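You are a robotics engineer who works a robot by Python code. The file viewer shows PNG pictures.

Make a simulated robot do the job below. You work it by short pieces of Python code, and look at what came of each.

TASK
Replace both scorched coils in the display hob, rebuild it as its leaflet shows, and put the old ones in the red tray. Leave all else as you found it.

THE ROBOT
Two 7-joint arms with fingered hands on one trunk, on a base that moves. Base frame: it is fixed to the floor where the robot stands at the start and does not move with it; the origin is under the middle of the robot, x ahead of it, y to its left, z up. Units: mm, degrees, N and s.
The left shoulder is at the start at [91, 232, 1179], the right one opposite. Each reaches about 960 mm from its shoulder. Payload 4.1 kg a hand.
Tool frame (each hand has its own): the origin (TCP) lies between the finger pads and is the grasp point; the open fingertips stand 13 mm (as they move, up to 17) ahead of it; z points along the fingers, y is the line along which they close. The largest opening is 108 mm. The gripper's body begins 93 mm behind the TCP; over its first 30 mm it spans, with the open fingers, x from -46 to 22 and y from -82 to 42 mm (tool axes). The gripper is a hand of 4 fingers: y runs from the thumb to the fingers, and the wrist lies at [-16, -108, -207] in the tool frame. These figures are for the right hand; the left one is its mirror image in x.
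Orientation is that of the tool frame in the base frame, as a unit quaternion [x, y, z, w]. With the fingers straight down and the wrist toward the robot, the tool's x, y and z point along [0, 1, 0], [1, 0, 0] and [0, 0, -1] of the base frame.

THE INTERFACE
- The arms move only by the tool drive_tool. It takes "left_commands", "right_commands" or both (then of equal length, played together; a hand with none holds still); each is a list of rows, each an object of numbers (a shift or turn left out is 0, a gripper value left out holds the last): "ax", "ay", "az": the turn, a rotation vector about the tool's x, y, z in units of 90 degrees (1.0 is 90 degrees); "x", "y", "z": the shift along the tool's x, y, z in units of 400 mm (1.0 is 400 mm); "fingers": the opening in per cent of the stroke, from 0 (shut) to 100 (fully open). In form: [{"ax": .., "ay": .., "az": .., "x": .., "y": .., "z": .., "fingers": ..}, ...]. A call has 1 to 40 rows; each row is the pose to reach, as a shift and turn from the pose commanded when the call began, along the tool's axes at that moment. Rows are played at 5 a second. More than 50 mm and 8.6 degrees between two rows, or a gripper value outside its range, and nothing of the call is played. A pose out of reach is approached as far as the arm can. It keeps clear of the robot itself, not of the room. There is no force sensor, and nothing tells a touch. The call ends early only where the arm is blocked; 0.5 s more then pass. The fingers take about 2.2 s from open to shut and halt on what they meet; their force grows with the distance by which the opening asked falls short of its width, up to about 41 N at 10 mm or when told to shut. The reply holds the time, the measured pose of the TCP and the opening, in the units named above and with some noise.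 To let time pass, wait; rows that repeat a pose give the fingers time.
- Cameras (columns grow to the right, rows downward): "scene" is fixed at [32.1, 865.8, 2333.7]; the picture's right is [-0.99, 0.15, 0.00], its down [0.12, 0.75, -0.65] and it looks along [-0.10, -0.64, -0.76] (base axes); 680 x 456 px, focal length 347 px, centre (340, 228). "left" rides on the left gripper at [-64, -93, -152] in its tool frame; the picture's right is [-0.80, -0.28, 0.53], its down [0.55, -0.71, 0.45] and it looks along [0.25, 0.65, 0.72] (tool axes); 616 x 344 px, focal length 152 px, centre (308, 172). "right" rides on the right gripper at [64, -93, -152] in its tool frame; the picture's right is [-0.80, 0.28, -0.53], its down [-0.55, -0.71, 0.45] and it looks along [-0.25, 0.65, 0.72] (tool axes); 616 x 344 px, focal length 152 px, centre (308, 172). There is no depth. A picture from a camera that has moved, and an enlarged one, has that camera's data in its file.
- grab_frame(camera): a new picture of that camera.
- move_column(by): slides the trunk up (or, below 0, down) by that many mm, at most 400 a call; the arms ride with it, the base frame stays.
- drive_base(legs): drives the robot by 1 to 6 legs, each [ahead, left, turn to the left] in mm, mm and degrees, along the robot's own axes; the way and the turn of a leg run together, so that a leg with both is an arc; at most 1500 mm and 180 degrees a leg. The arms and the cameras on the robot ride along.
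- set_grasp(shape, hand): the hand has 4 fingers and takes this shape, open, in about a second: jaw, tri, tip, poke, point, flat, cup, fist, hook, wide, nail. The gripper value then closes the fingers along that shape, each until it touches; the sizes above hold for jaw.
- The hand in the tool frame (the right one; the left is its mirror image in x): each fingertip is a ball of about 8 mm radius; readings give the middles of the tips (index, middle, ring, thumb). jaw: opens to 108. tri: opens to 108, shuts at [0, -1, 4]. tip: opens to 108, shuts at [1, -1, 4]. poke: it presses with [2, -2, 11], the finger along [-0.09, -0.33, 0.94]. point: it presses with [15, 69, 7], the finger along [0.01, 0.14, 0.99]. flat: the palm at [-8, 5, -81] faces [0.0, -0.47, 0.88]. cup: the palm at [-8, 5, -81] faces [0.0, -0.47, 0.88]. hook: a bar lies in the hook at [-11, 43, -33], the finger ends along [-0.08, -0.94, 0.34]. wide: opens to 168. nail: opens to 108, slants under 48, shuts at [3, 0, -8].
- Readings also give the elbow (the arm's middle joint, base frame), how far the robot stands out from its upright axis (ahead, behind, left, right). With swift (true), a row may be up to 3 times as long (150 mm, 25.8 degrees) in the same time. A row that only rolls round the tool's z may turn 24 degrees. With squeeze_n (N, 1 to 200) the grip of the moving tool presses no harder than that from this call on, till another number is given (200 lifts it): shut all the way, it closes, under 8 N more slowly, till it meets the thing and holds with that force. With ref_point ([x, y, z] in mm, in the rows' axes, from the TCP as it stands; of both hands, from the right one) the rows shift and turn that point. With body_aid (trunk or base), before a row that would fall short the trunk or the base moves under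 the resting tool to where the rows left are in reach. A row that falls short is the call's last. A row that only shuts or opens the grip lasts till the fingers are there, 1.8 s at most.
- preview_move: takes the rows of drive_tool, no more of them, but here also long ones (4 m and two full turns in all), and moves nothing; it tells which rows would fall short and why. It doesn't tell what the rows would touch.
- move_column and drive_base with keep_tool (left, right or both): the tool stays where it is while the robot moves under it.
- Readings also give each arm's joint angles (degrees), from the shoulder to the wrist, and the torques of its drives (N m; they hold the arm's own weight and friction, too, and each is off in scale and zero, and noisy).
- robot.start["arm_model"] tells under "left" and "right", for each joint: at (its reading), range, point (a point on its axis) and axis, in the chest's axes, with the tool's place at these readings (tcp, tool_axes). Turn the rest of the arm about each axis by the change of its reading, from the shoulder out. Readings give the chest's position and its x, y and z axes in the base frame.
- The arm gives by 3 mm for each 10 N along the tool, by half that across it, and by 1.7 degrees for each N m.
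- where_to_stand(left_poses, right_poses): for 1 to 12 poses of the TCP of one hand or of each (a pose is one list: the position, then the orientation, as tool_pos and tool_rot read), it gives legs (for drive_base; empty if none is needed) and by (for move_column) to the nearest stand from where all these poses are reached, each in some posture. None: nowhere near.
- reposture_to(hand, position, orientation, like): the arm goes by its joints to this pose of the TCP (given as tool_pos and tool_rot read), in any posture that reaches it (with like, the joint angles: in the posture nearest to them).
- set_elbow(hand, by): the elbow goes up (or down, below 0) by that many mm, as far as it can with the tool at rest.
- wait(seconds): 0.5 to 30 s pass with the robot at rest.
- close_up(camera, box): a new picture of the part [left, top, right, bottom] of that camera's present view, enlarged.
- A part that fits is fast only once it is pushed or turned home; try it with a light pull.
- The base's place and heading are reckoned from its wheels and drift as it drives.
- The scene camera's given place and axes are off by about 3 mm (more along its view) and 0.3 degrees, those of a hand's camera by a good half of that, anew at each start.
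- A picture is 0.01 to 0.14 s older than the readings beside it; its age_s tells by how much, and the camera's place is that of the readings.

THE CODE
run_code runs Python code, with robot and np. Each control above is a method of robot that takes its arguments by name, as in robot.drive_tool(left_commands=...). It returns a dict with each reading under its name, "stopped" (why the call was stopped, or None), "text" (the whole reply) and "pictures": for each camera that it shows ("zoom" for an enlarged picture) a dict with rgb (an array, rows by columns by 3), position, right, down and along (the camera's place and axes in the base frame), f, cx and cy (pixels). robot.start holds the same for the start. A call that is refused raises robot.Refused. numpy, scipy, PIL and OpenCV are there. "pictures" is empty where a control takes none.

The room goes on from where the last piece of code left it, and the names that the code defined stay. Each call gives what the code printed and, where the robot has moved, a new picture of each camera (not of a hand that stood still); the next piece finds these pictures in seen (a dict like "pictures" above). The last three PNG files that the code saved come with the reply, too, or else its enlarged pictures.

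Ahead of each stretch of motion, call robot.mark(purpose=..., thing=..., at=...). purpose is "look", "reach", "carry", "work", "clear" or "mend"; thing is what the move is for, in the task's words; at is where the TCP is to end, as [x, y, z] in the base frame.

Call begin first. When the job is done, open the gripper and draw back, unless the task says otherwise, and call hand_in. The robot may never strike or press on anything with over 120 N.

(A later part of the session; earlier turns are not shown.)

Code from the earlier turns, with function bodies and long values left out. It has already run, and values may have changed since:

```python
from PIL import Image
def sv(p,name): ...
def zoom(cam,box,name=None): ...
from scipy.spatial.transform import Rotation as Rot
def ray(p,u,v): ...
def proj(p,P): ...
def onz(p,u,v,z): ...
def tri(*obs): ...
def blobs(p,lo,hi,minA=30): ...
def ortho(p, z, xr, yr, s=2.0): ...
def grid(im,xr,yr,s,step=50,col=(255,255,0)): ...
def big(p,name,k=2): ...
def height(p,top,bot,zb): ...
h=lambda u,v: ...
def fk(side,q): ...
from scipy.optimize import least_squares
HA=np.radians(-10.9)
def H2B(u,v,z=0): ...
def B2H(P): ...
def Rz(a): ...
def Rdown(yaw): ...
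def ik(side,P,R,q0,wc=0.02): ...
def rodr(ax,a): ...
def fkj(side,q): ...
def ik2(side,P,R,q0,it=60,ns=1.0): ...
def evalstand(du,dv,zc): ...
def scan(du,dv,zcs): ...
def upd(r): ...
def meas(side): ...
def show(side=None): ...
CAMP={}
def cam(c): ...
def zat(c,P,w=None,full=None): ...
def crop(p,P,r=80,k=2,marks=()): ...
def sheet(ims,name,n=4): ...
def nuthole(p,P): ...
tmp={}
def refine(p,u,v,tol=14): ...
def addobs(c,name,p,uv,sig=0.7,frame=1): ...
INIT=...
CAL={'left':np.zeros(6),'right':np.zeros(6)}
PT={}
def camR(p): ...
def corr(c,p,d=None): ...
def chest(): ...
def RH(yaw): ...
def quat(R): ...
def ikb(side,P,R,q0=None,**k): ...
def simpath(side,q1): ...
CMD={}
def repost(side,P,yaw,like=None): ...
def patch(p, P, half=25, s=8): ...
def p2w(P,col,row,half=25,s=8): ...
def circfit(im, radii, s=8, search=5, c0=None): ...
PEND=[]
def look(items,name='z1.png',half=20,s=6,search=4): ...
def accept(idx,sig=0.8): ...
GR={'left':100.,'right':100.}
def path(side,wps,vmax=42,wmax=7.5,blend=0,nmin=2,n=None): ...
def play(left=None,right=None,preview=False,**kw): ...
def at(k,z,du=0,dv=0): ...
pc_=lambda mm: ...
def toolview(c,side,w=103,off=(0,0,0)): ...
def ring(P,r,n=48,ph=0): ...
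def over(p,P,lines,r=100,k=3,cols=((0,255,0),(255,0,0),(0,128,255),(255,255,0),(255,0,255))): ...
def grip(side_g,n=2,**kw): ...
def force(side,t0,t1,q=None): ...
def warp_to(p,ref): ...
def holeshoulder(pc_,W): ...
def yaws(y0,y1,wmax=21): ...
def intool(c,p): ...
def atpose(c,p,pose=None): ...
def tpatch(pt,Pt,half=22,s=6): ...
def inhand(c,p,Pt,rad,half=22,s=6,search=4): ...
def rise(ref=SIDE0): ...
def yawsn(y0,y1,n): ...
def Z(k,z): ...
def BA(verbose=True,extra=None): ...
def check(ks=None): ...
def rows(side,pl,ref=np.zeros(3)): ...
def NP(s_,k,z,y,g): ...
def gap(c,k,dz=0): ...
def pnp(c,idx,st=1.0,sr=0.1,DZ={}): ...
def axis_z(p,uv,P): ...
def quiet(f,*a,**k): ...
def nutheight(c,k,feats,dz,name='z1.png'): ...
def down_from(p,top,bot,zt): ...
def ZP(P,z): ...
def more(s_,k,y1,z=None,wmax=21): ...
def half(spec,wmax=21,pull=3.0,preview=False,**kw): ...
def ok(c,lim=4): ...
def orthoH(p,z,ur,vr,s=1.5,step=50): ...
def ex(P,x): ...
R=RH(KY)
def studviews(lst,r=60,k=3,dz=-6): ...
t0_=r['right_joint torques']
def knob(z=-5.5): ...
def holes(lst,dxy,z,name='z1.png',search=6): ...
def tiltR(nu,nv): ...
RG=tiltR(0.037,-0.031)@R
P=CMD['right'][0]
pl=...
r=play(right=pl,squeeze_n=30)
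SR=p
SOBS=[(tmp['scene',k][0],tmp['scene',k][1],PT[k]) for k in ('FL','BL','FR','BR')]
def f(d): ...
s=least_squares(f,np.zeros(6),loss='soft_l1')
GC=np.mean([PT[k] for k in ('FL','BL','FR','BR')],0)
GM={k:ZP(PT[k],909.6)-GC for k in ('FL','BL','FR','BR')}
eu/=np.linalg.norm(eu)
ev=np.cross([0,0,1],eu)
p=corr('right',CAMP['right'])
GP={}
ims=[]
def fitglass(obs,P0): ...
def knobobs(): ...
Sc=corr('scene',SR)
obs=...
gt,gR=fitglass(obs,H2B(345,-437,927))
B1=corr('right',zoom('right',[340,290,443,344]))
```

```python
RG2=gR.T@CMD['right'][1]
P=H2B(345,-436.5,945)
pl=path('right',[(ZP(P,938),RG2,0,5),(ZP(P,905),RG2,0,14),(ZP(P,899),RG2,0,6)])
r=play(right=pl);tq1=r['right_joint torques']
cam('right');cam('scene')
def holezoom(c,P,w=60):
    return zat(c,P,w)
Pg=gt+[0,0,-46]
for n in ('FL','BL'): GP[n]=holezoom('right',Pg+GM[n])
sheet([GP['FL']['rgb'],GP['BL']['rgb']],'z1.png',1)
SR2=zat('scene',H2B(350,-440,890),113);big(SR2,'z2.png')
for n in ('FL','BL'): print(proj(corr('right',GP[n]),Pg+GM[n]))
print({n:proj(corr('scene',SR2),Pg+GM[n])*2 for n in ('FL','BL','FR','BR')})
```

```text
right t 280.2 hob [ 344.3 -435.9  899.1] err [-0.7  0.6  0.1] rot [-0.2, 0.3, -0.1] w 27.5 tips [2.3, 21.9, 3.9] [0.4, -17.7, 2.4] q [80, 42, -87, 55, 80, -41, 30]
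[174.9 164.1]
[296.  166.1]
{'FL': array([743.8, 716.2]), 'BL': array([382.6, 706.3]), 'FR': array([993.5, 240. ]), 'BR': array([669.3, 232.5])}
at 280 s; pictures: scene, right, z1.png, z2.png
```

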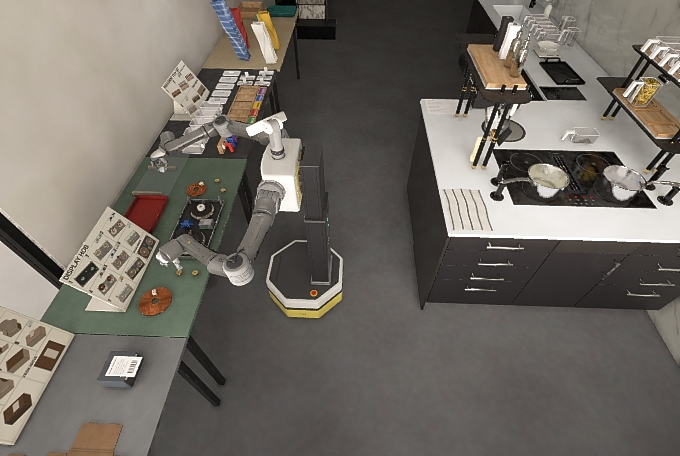

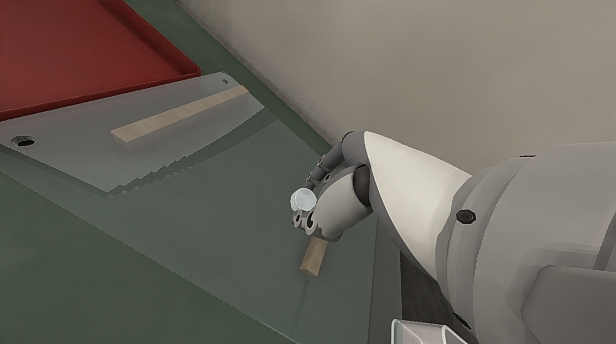

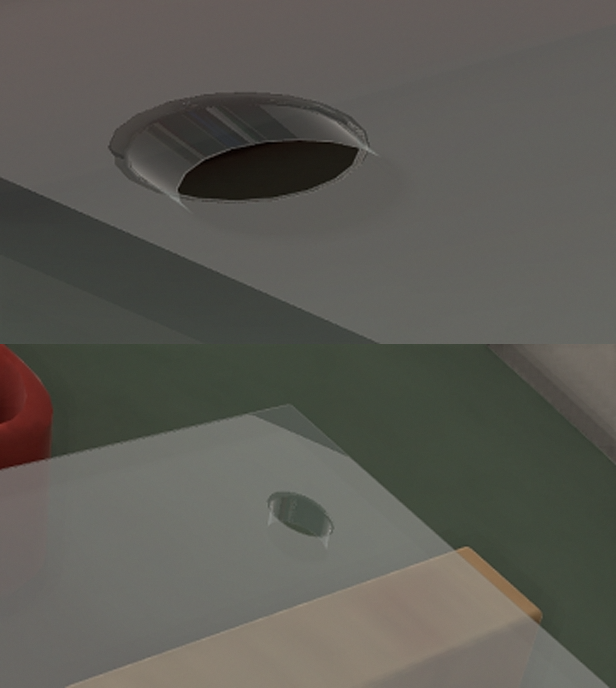

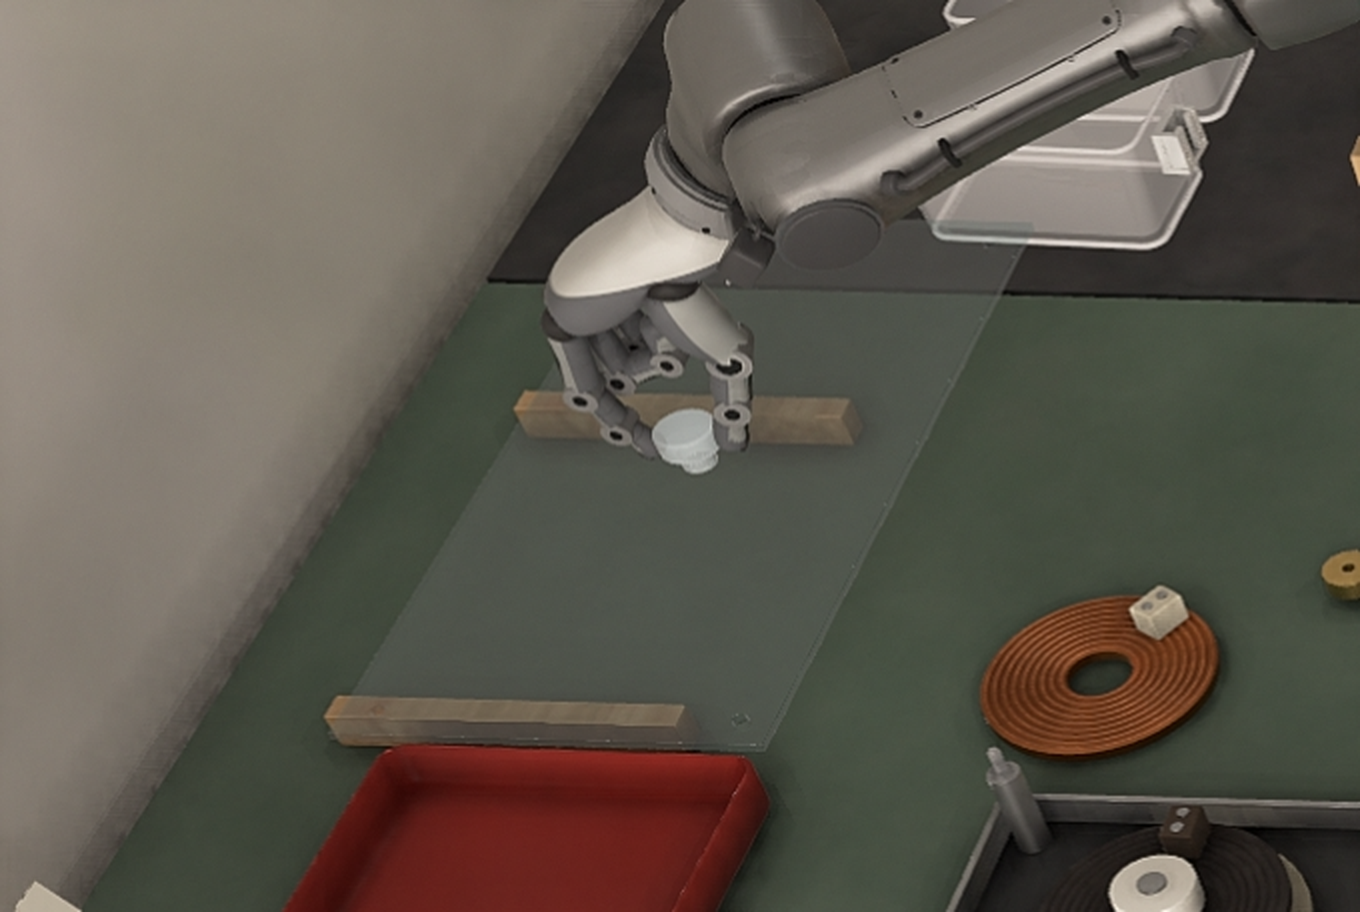

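```python
Sc=corr('scene',SR2)
obs=[(corr('right',GP['FL']),np.array([239,146.]),'FL',6),(corr('right',GP['BL']),np.array([301,514-344.]),'BL',3),knobobs(),
     (Sc,np.array([740,719])/2,'FL',1),(Sc,np.array([378,709])/2,'BL',1),(Sc,np.array([1033,223])/2,GM['FR']-14.5*eu-14.5*ev,1)]
gt,gR=fitglass(obs,Pg)
r=play(right=[(ZP(P,z),RG2,0) for z in (896.5,894,892,890.5)])
print(force('right',tq1,r['right_joint torques'])[0]);W_,im=knob()
```

```text
glass [ 345.9 -435.3  882.4] rot(u,v,z) [-0.61, -0.1, -0.33] res [-0.3, 0.1, 0.7, -0.1, 0.3, 0.6, -0.4, 1.3, 0.4, 0.4, -4.1, 0.3]
   holes {'FL': [256.3, -242.2, 880.2], 'BL': [439.9, -244.5, 880.5], 'FR': [251.7, -626.1, 884.3], 'BR': [435.7, -628.2, 884.6]}
right t 281.5 hob [ 344.2 -437.   892.9] err [-0.8 -0.5  2.4] rot [-0.2, 0.2, -0.1] w 27.6 tips [2.3, 21.9, 3.9] [0.4, -17.7, 2.4] q [80, 41, -87, 54, 80, -41, 29]
[ 1.3 -0.4 -5.1]
   knob [ 1.2  1.3 -5.5] 0.986 10
at 281 s; pictures: scene, right, 624_zoom.png, 627_zoom.png
```

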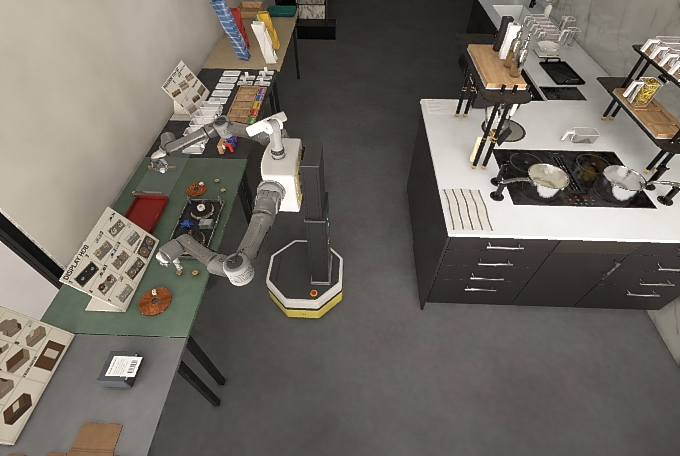

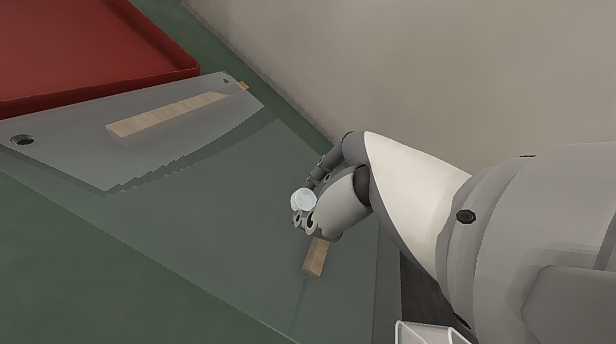

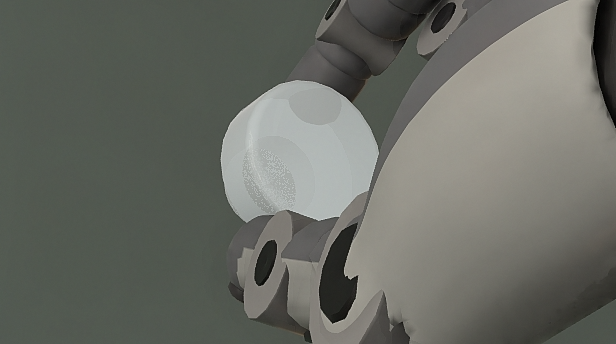

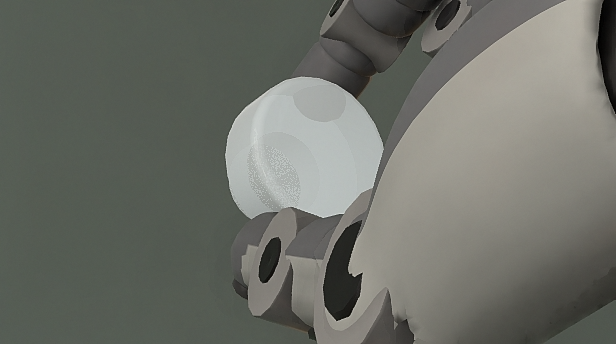

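```python
robot.mark(purpose='clear',thing='glass top',at=ZP(P,940).tolist())
r=play(right=[(ZP(P,891.5),RG2,0),(ZP(P,891.5),RG2,pc_(52)),(ZP(P,891.5),RG2,pc_(52))])
W_,im=knob(-4.5)
GLASS_REST=dict(P=CMD['right'][0].copy(),R=RG2.copy(),knob=W_.copy(),read=meas('right'))
cam('left');cam('scene')
CL=corr('left',zat('left',PT['postL'],110));big(CL,'z1.png')
big(zat('scene',H2B(0,0,890),113),'z2.png')
big(zoom('left',[320,0,560,190]),'z3.png')
```

```text
right t 283.4 hob [ 344.4 -437.4  892.7] err [-0.6 -0.9  1.2] rot [-0.2, 0.2, -0.1] w 54.7 tips [0.4, 33.9, 3.6] [-2.5, -34.3, 3.1] q [80, 41, -87, 53, 80, -41, 29]
   knob [ 0.8  1.7 -4.5] 1.001 11
at 283 s; pictures: scene, right, z1.png, z2.png, z3.png
```

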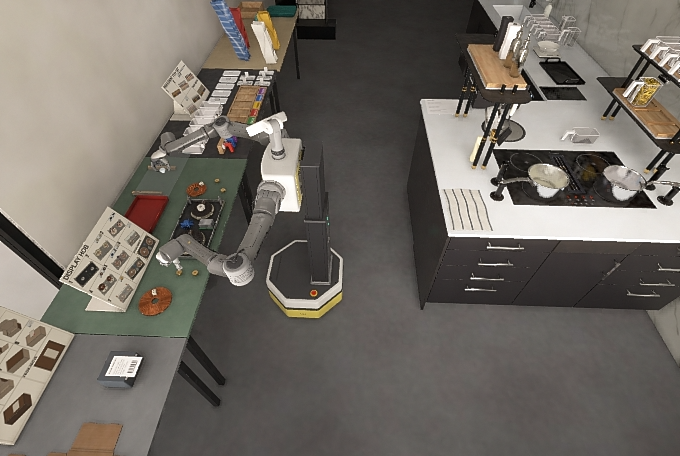

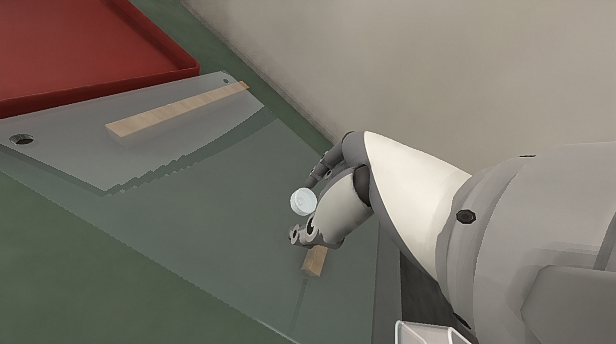

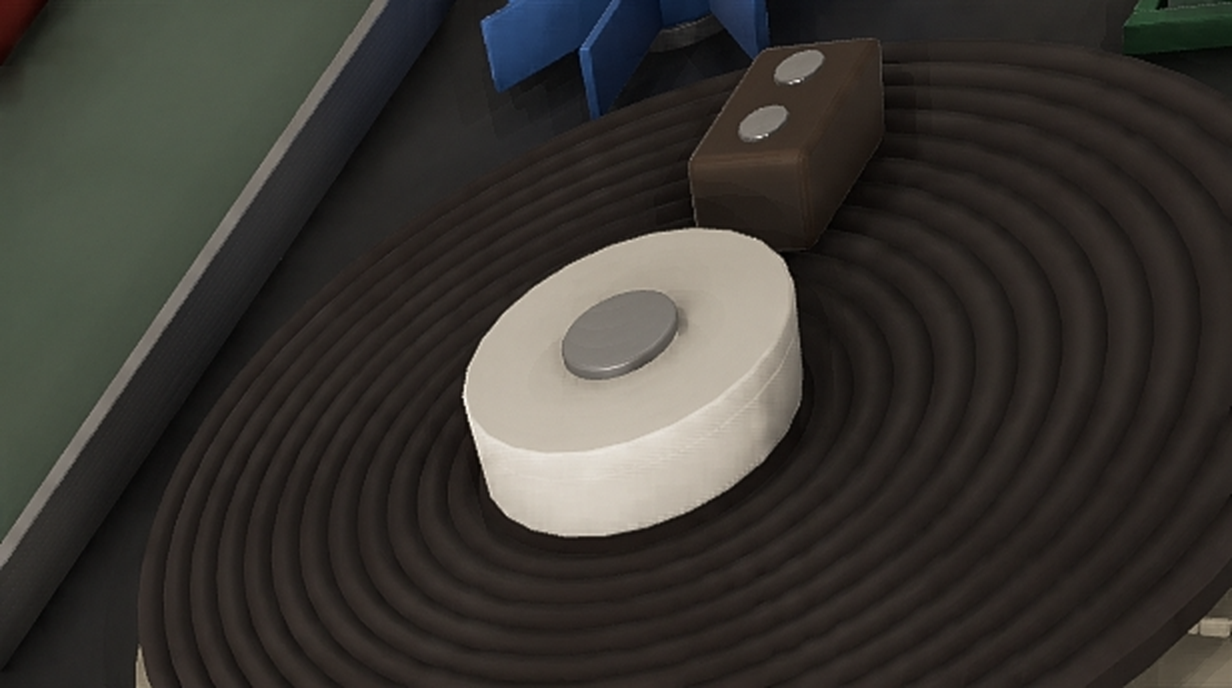

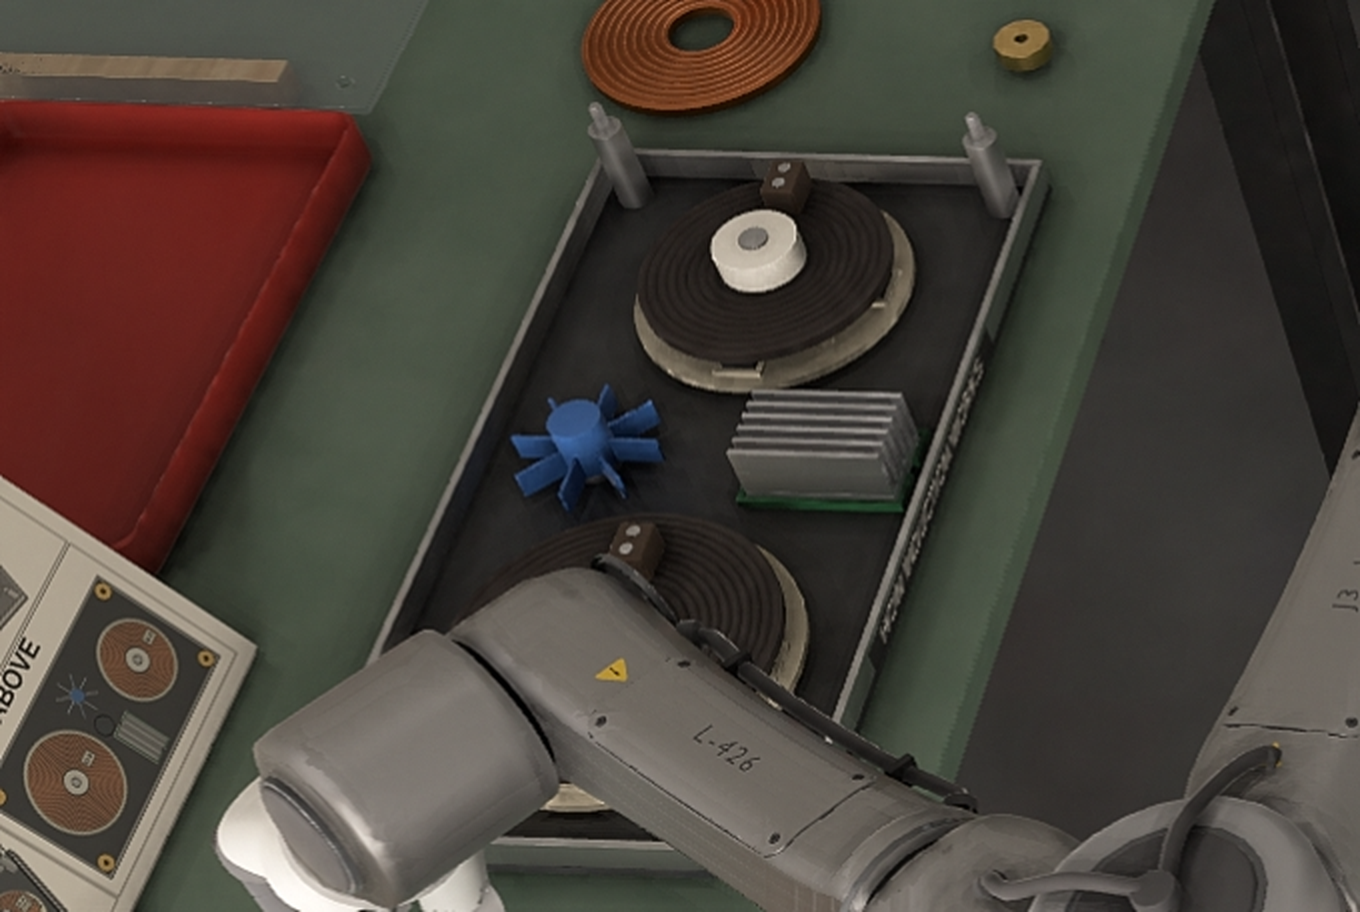

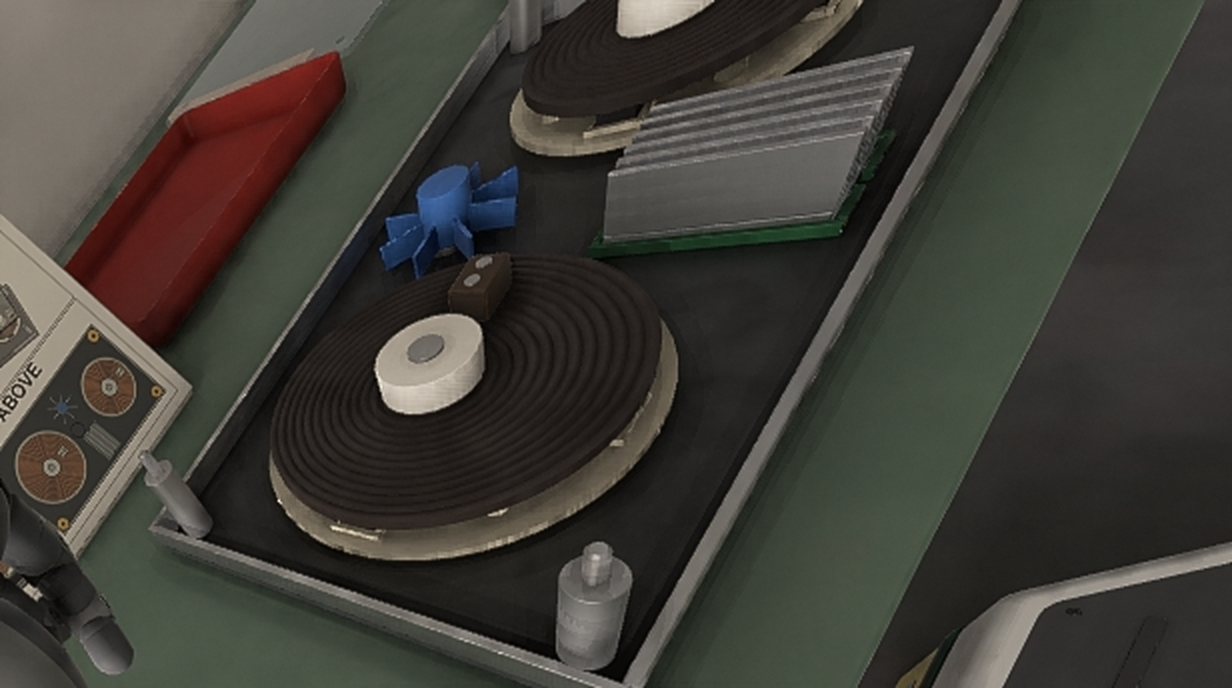

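```python
BT2={'left':np.array([-0.5,0.8,0]),'right':np.array([0.3,0.8,0])}
CAP={'left':'postL','right':'postR'};CY={'left':-45,'right':45}
def CP(s_,z,g,P=None,yaw=None):
    R=RH(CY[s_] if yaw is None else yaw);return (ZP(PT[CAP[s_]] if P is None else P,z)-R@BT2[s_],R,g)
robot.mark(purpose='reach',thing='white caps on the coils',at=at('postL',898).tolist())
P=CMD['right'][0]
r=play(right=path('right',[(ZP(P,915),None,pc_(56),14),(ZP(P,945),None,pc_(56))]))
upd(robot.set_grasp(shape='tip',hand='left'));GR['left']=100.
pr=path('right',[(H2B(250,-350,965),RH(18),pc_(56)),CP('right',955,pc_(56)),CP('right',925,pc_(56))+(16,)],blend=1)
pl=path('left',[(H2B(0,280,950),RH(-33),85),CP('left',950,pc_(56)),CP('left',925,pc_(56))+(16,)],blend=1,n=len(pr))
play(pl,pr,preview=True)
r=play(pl,pr)
def cap(c,z,show_=True):
    cam(c);W_,sc_,q,im=inhand(c,zat(c,meas(c)[0]+meas(c)[1]@np.array([0,0,z]),120),np.array([0,0,z]),[6.9,19.8],half=28,s=5,search=6);print('   ',c,'cap',W_,round(sc_,3),round(q));return W_,im
a1=cap('left',925-900.2);a2=cap('right',925-899.5)
sheet([a1[1],a2[1]],'z1.png')
```

```text
right t 284.6 hob [ 346.2 -435.3  946.7] err [1.2 1.2 1.7] rot [-0.2, 0.2, -0.1] w 56.3 tips [0.7, 36.1, 3.2] [-2.7, -35.9, 2.7] q [84, 43, -87, 55, 84, -45, 28]
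every row is in reach
left fingertips at the last pose, as now bent (base frame): [[693.0, -442.0, 921.0], [666.0, -385.0, 976.0], [678.0, -372.0, 985.0], [632.0, -340.0, 923.0]]
right fingertips at the last pose, as now bent (base frame): [[643.0, -600.0, 921.0], [616.0, -631.0, 976.0], [622.0, -647.0, 985.0], [585.0, -643.0, 922.0]]
left t 289.3 hob [  7.4 112.6 925.5] err [ 1.2 -0.1  0.5] rot [-0.3, -0.0, -0.0] w 55.1 tips [-0.2, 35.3, 3.6] [2.7, -36.4, 2.5] q [32, 71, -31, 132, 69, -64, 17]
right t 289.3 hob [   6.2 -120.5  925.9] err [ 1.3 -1.5  0.9] rot [-0.1, 0.1, -0.0] w 56.3 tips [0.7, 36.1, 3.2] [-2.7, -35.9, 2.7] q [84, 46, -89, 126, 47, -55, 67]
    left cap [ 0.3 -0.9 24.8] 1.001 26
    right cap [ 1.7 -1.5 25.5] 0.989 24
at 289 s; pictures: scene, right, left, z1.png
```

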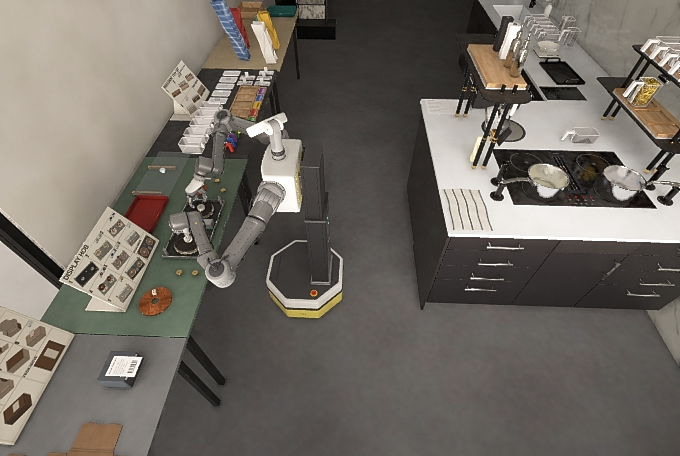

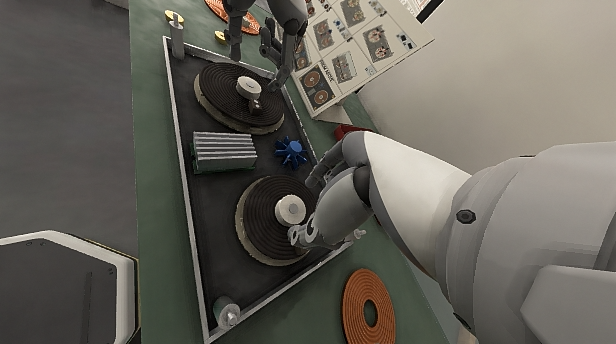

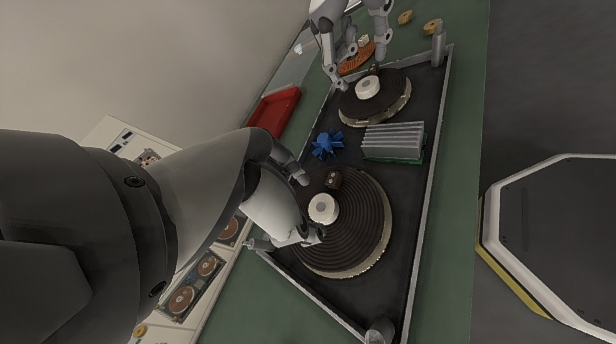

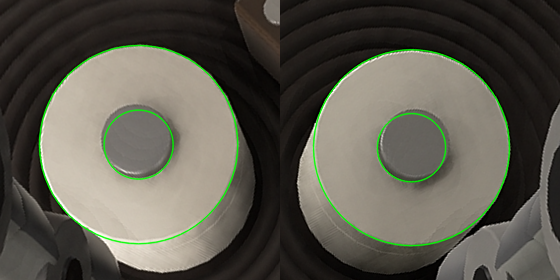

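```python
INIT['sFR']=PT['sFR'].copy()
look([('right','sFR'),('right','sFL'),('right','sBR'),('right','postL'),('right','postR'),('right','oL1'),('right','oL2'),('left','sFR'),('left','sFL'),('left','sBL'),('left','postL'),('left','postR'),('left','oL1'),('left','oL2')],'z2.png',half=15,s=7,search=3)
PEND_CAPS=list(PEND)
TL=CP('left',898,pc_(54));TRr=CP('right',897,pc_(54));TRr=(TRr[0]+TRr[1]@np.array([1.0,-0.5,0]),)+TRr[1:]
r=play(path('left',[TL+(10,)]),path('right',[TRr+(10,)]))
tq={s_:r[s_+'_joint torques'] for s_ in ('left','right')}
a1=cap('left',-1.2);a2=cap('right',-1.2)
r=play([(TL[0],TL[1],0)]*2,[(TRr[0],TRr[1],0)]*2,squeeze_n=22)
a3=cap('left',-1.2);a4=cap('right',-1.2)
robot.mark(purpose='work',thing='white caps on the coils',at=at('postL',904).tolist())
r=play([(TL[0]+[0,0,z],TL[1],0) for z in (1.5,3,4.5,6)],[(TRr[0]+[0,0,z],TRr[1],0) for z in (1.5,3,4.5,6)])
for s_ in tq: print(force(s_,tq[s_],r[s_+'_joint torques'])[0])
a5=cap('left',-1.2);a6=cap('right',-1.2)
sheet([a3[1],a4[1],a5[1],a6[1]],'z1.png')
sheet([toolview('left','right',90),toolview('right','left',90)],'z3.png',2)
```

```text
0 right sFR [ -88.2 -185.9  919.8] d [-1.  -1.1  0. ] scale 0.985 q 10.8
1 right sFL [-86.4 197.4 919.8] d [-1.6 -1.8  0. ] scale 0.988 q 16.6
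2 right sBR [  96.  -186.7  919.7] d [-0.9 -0.9  0. ] scale 0.981 q 11.1
3 right postL [  5.1 110.8 900.7] d [-1.4 -1.   0. ] scale 0.967 q 9.7
4 right postR [   4.2 -119.2  900.8] d [-1.1 -1.   0. ] scale 0.986 q 9.9
5 right oL1 [  5.   71.7 898.7] d [-1.3 -1.1  0. ] scale 0.993 q 22.5
6 right oL2 [  4.9  61.7 898.7] d [-1.3 -1.   0. ] scale 0.983 q 20.6
7 left sFR [ -87.3 -182.3  919.8] d [-0.1  2.5  0. ] scale 0.951 q 8.0
out left sFL
8 left sBL [ 96.5 197.2 919.8] d [-2.3 -0.7  0. ] scale 0.975 q 8.7
9 left postL [  7.5 110.6 900.7] d [ 1.1 -1.2  0. ] scale 0.994 q 10.3
10 left postR [   5.9 -119.9  900.8] d [ 0.7 -1.7  0. ] scale 1.016 q 8.7
11 left oL1 [  7.3  71.5 898.7] d [ 1.  -1.3  0. ] scale 1.012 q 16.4
12 left oL2 [  7.2  61.4 898.7] d [ 1.  -1.4  0. ] scale 1.011 q 17.9
left t 290.7 hob [  8.1 112.5 898.1] err [ 1.8 -0.2  0.1] rot [-0.3, -0.0, -0.1] w 56.0 tips [-0.9, 34.5, 4.0] [3.2, -35.0, 2.1] q [30, 70, -32, 131, 66, -62, 16]
right t 290.7 hob [   4.2 -118.   896.3] err [ 0.4  0.6 -0.7] rot [-0.1, 0.1, -0.0] w 54.4 tips [0.1, 35.3, 4.2] [-3.9, -34.6, 2.4] q [80, 45, -90, 125, 42, -55, 68]
    left cap [-0.8 -0.5 -1.2] 1.005 20
    right cap [-1.7  0.7 -1.2] 0.996 18
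left t 292.8 hob [  8.5 112.8 898.5] err [2.3 0.1 0.5] rot [-0.3, -0.2, 0.1] w 32.2 tips [-0.2, 22.7, 3.3] [2.1, -23.6, 3.6] q [30, 70, -32, 131, 66, -62, 16]
right t 292.8 hob [   4.1 -118.2  895.9] err [ 0.3  0.5 -1.1] rot [-0.1, 0.1, -0.0] w 34.2 tips [1.4, 25.9, 3.1] [-0.4, -23.7, 3.3] q [80, 45, -90, 125, 42, -55, 68]
    left cap [-1.7 -0.8 -1.2] 1.001 16
    right cap [-1.7  1.1 -1.2] 1.0 15
left t 294.1 hob [  9.1 114.3 901.3] err [ 2.8  1.6 -2.7] rot [-0.4, -0.1, -0.0] w 31.5 tips [-1.0, 23.6, 4.1] [2.1, -24.5, 2.6] q [29, 69, -33, 131, 66, -62, 16]
right t 294.1 hob [   5.1 -117.6  904.8] err [1.3 1.1 1.8] rot [-0.0, -0.1, -0.0] w 34.5 tips [1.2, 25.1, 3.3] [-0.3, -22.4, 1.8] q [81, 45, -91, 125, 42, -55, 68]
[-4.9  1.7  5. ]
[ 0.4  0.4 -2.8]
    left cap [-2.3 -1.9 -1.2] 0.984 16
    right cap [-1.9  1.6 -1.2] 0.995 15
at 294 s; pictures: scene, right, left, z2.png, z1.png, z3.png
```

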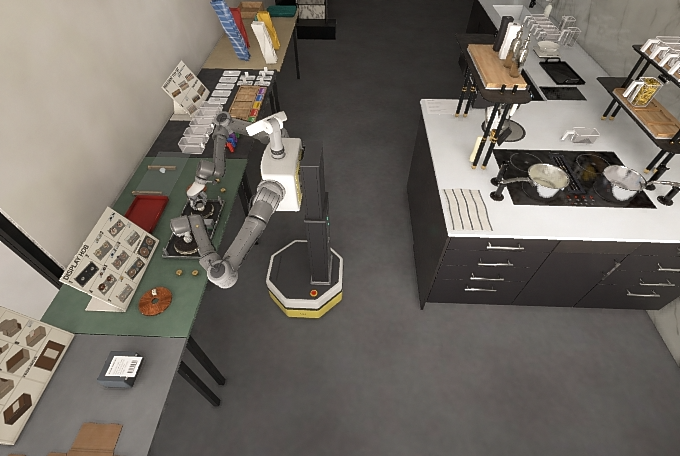

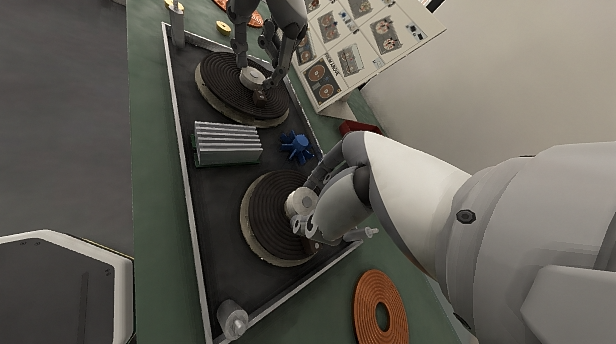

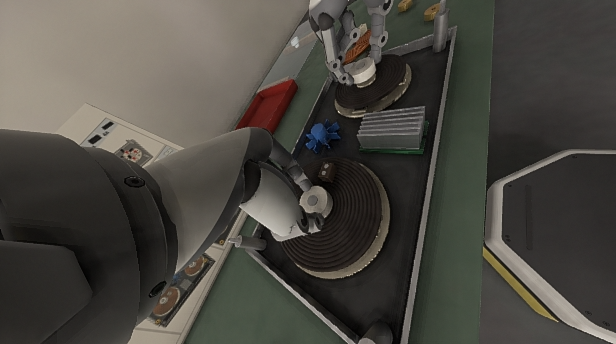

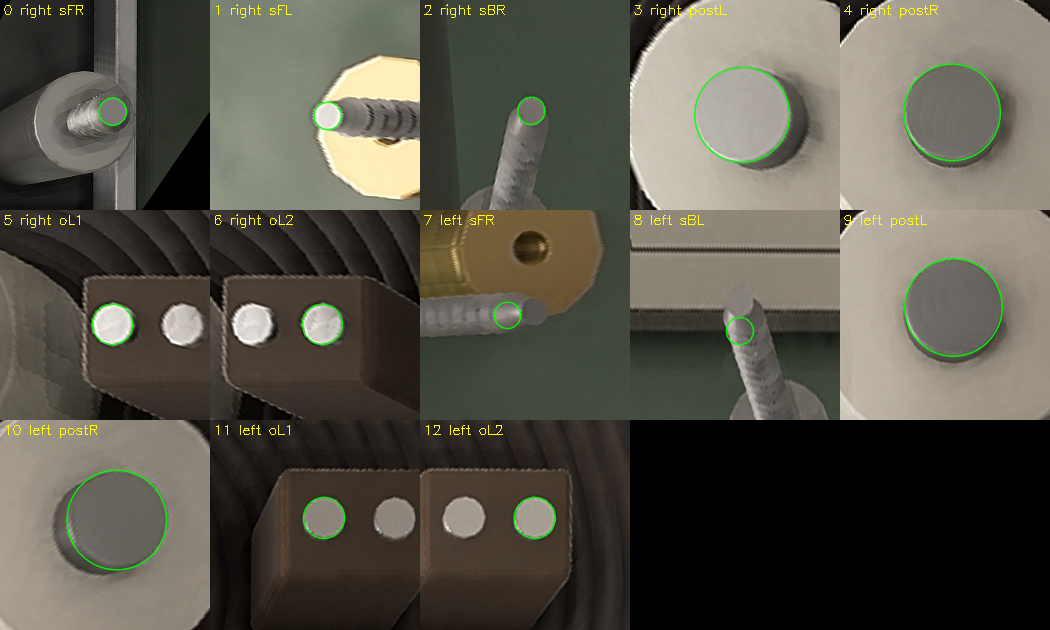

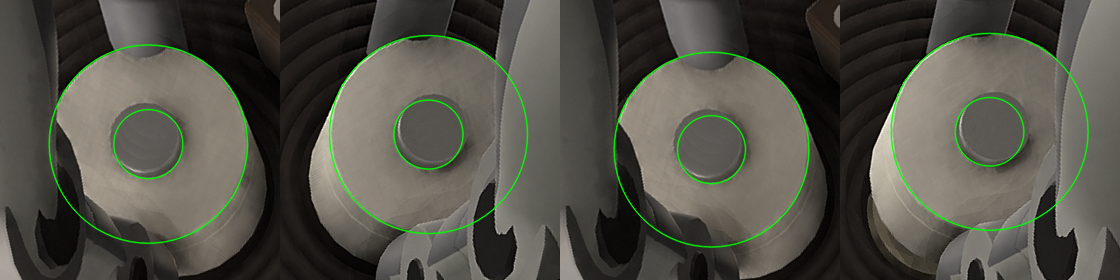

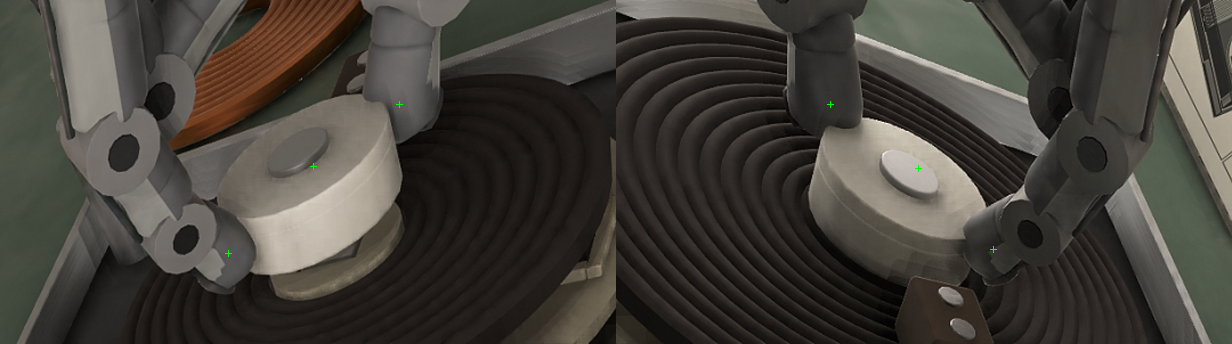

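```python
PEND[:]=PEND_CAPS;accept([0,1,2,3,4,5,6,9,10,11,12],0.8)
CAPREF={'right':dict(P=TRr[0].copy(),R=TRr[1].copy(),inhand=a6[0].copy())}
robot.mark(purpose='mend',thing='left white cap',at=at('postL',896.5).tolist())
PL=ZP(TL[0],896.5)+TL[1]@np.array([-2.0,-0.7,0]);RL=TL[1]
r=play([(ZP(TL[0],900),RL,0),(ZP(TL[0],900),RL,pc_(50)),(PL+[0,0,1],RL,pc_(50)),(PL,RL,pc_(50))])
a1=cap('left',-2.7);tq['left']=r['left_joint torques']
r=play([(PL,RL,0)]*2,squeeze_n=30)
a2=cap('left',-2.7)
robot.mark(purpose='work',thing='left white cap',at=at('postL',905).tolist())
r=play([(PL+[0,0,z],RL,0) for z in (2,4,6,8,9.5)])
print(force('left',tq['left'],r['left_joint torques'])[0])
a3=cap('left',-2.7);cam('right')
sheet([a1[1],a2[1],a3[1]],'z1.png')
sheet([toolview('left','right',90),toolview('right','left',90)],'z3.png',2)
```

```text
left t 296.4 hob [  6.6 111.3 897. ] err [ 2.2 -0.5  0.5] rot [-0.3, -0.0, -0.1] w 50.9 tips [-0.1, 33.2, 4.4] [2.7, -34.0, 3.3] q [29, 69, -33, 131, 65, -61, 16]
    left cap [ 1.3  1.  -2.7] 1.005 18
left t 298.1 hob [  6.8 113.  897. ] err [2.4 1.2 0.5] rot [-0.2, 0.0, 0.1] w 31.6 tips [-0.5, 25.6, 3.7] [0.8, -22.1, 3.1] q [29, 69, -33, 131, 65, -61, 16]
    left cap [-0.4  1.7 -2.7] 1.003 15
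left t 299.6 hob [  6.2 112.3 905.9] err [ 1.8  0.5 -0.1] rot [-0.3, -0.0, -0.0] w 31.6 tips [-2.3, 24.5, 3.9] [0.8, -22.1, 3.1] q [29, 70, -32, 131, 66, -62, 17]
[ 0.7 -0.8 -2.3]
    left cap [-1.1  1.6 -2.7] 1.013 15
at 300 s; pictures: scene, left, z1.png, z3.png
```

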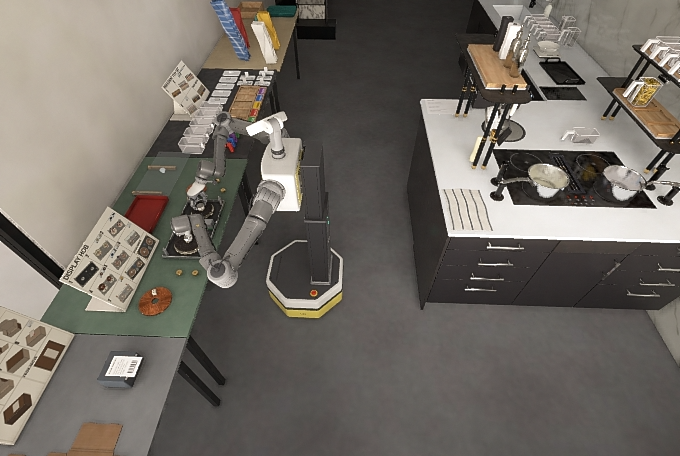

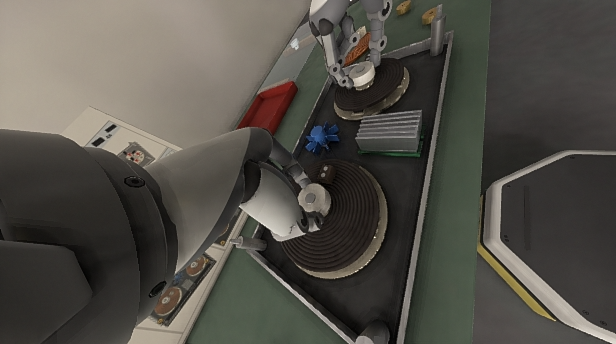

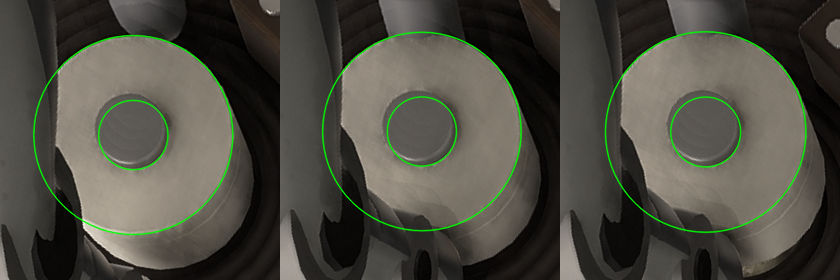

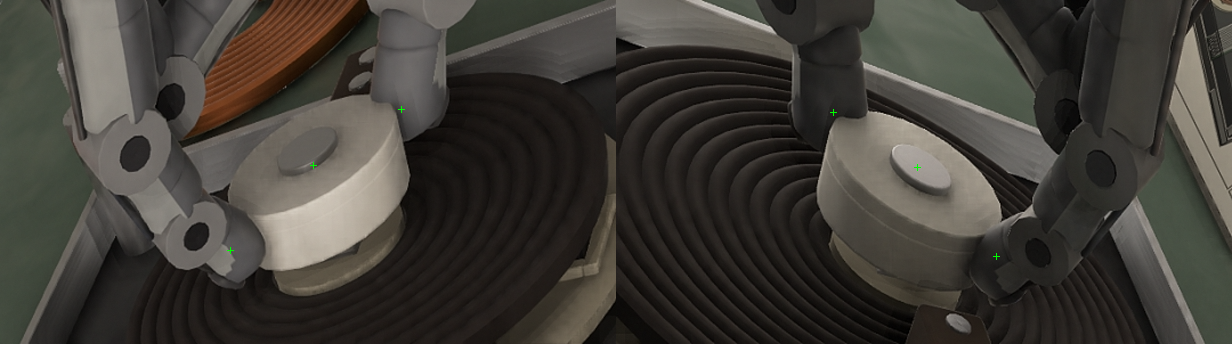

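```python
CMD['left']=(CMD['left'][0]+H2B(2.0,0.3)-H2B(0,0),CMD['left'][1])
CAPREF['left']=dict(P=ZP(CMD['left'][0],896.5),R=RL.copy(),inhand=a3[0].copy())
robot.mark(purpose='carry',thing='white caps',at=H2B(60,310,866).tolist())
r=play(path('left',[(ZP(CMD['left'][0],916),None,0,6),(ZP(CMD['left'][0],945),None,0,15)]),path('right',[(ZP(CMD['right'][0],916),None,0,6),(ZP(CMD['right'][0],945),None,0,15)]))
a1=cap('left',-2.7);a2=cap('right',-1.2)
def pv(c,P,w=120):
    return corr(c,zat(c,P,w))
UL=pv('left',at('postR',912));UR=pv('right',at('postL',912));HL=pv('left',at('postL',888),103);HR=pv('right',at('postR',888),103)
sheet([UL['rgb'],UR['rgb'],HL['rgb'],HR['rgb']],'z1.png',2)
sheet([patch(HL,at('postL',886),25,10),patch(HR,at('postR',886),25,10)],'z2.png',2)
```

```text
left t 301.3 hob [  5.7 112.6 945.9] err [-0.6  0.5  0.9] rot [-0.3, -0.0, -0.0] w 34.1 tips [-1.2, 24.6, 4.4] [2.2, -25.0, 2.6] q [33, 72, -30, 133, 71, -64, 18]
right t 301.3 hob [   3.3 -117.2  945.5] err [-0.5  1.4  0.5] rot [0.0, 0.0, -0.0] w 34.1 tips [1.2, 25.1, 3.3] [-0.9, -23.3, 3.6] q [85, 46, -88, 127, 48, -56, 67]
    left cap [-0.6  0.  -2.7] 1.009 15
    right cap [-2.   1.2 -1.2] 1.005 14
at 301 s; pictures: scene, right, left, z1.png, z2.png
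```

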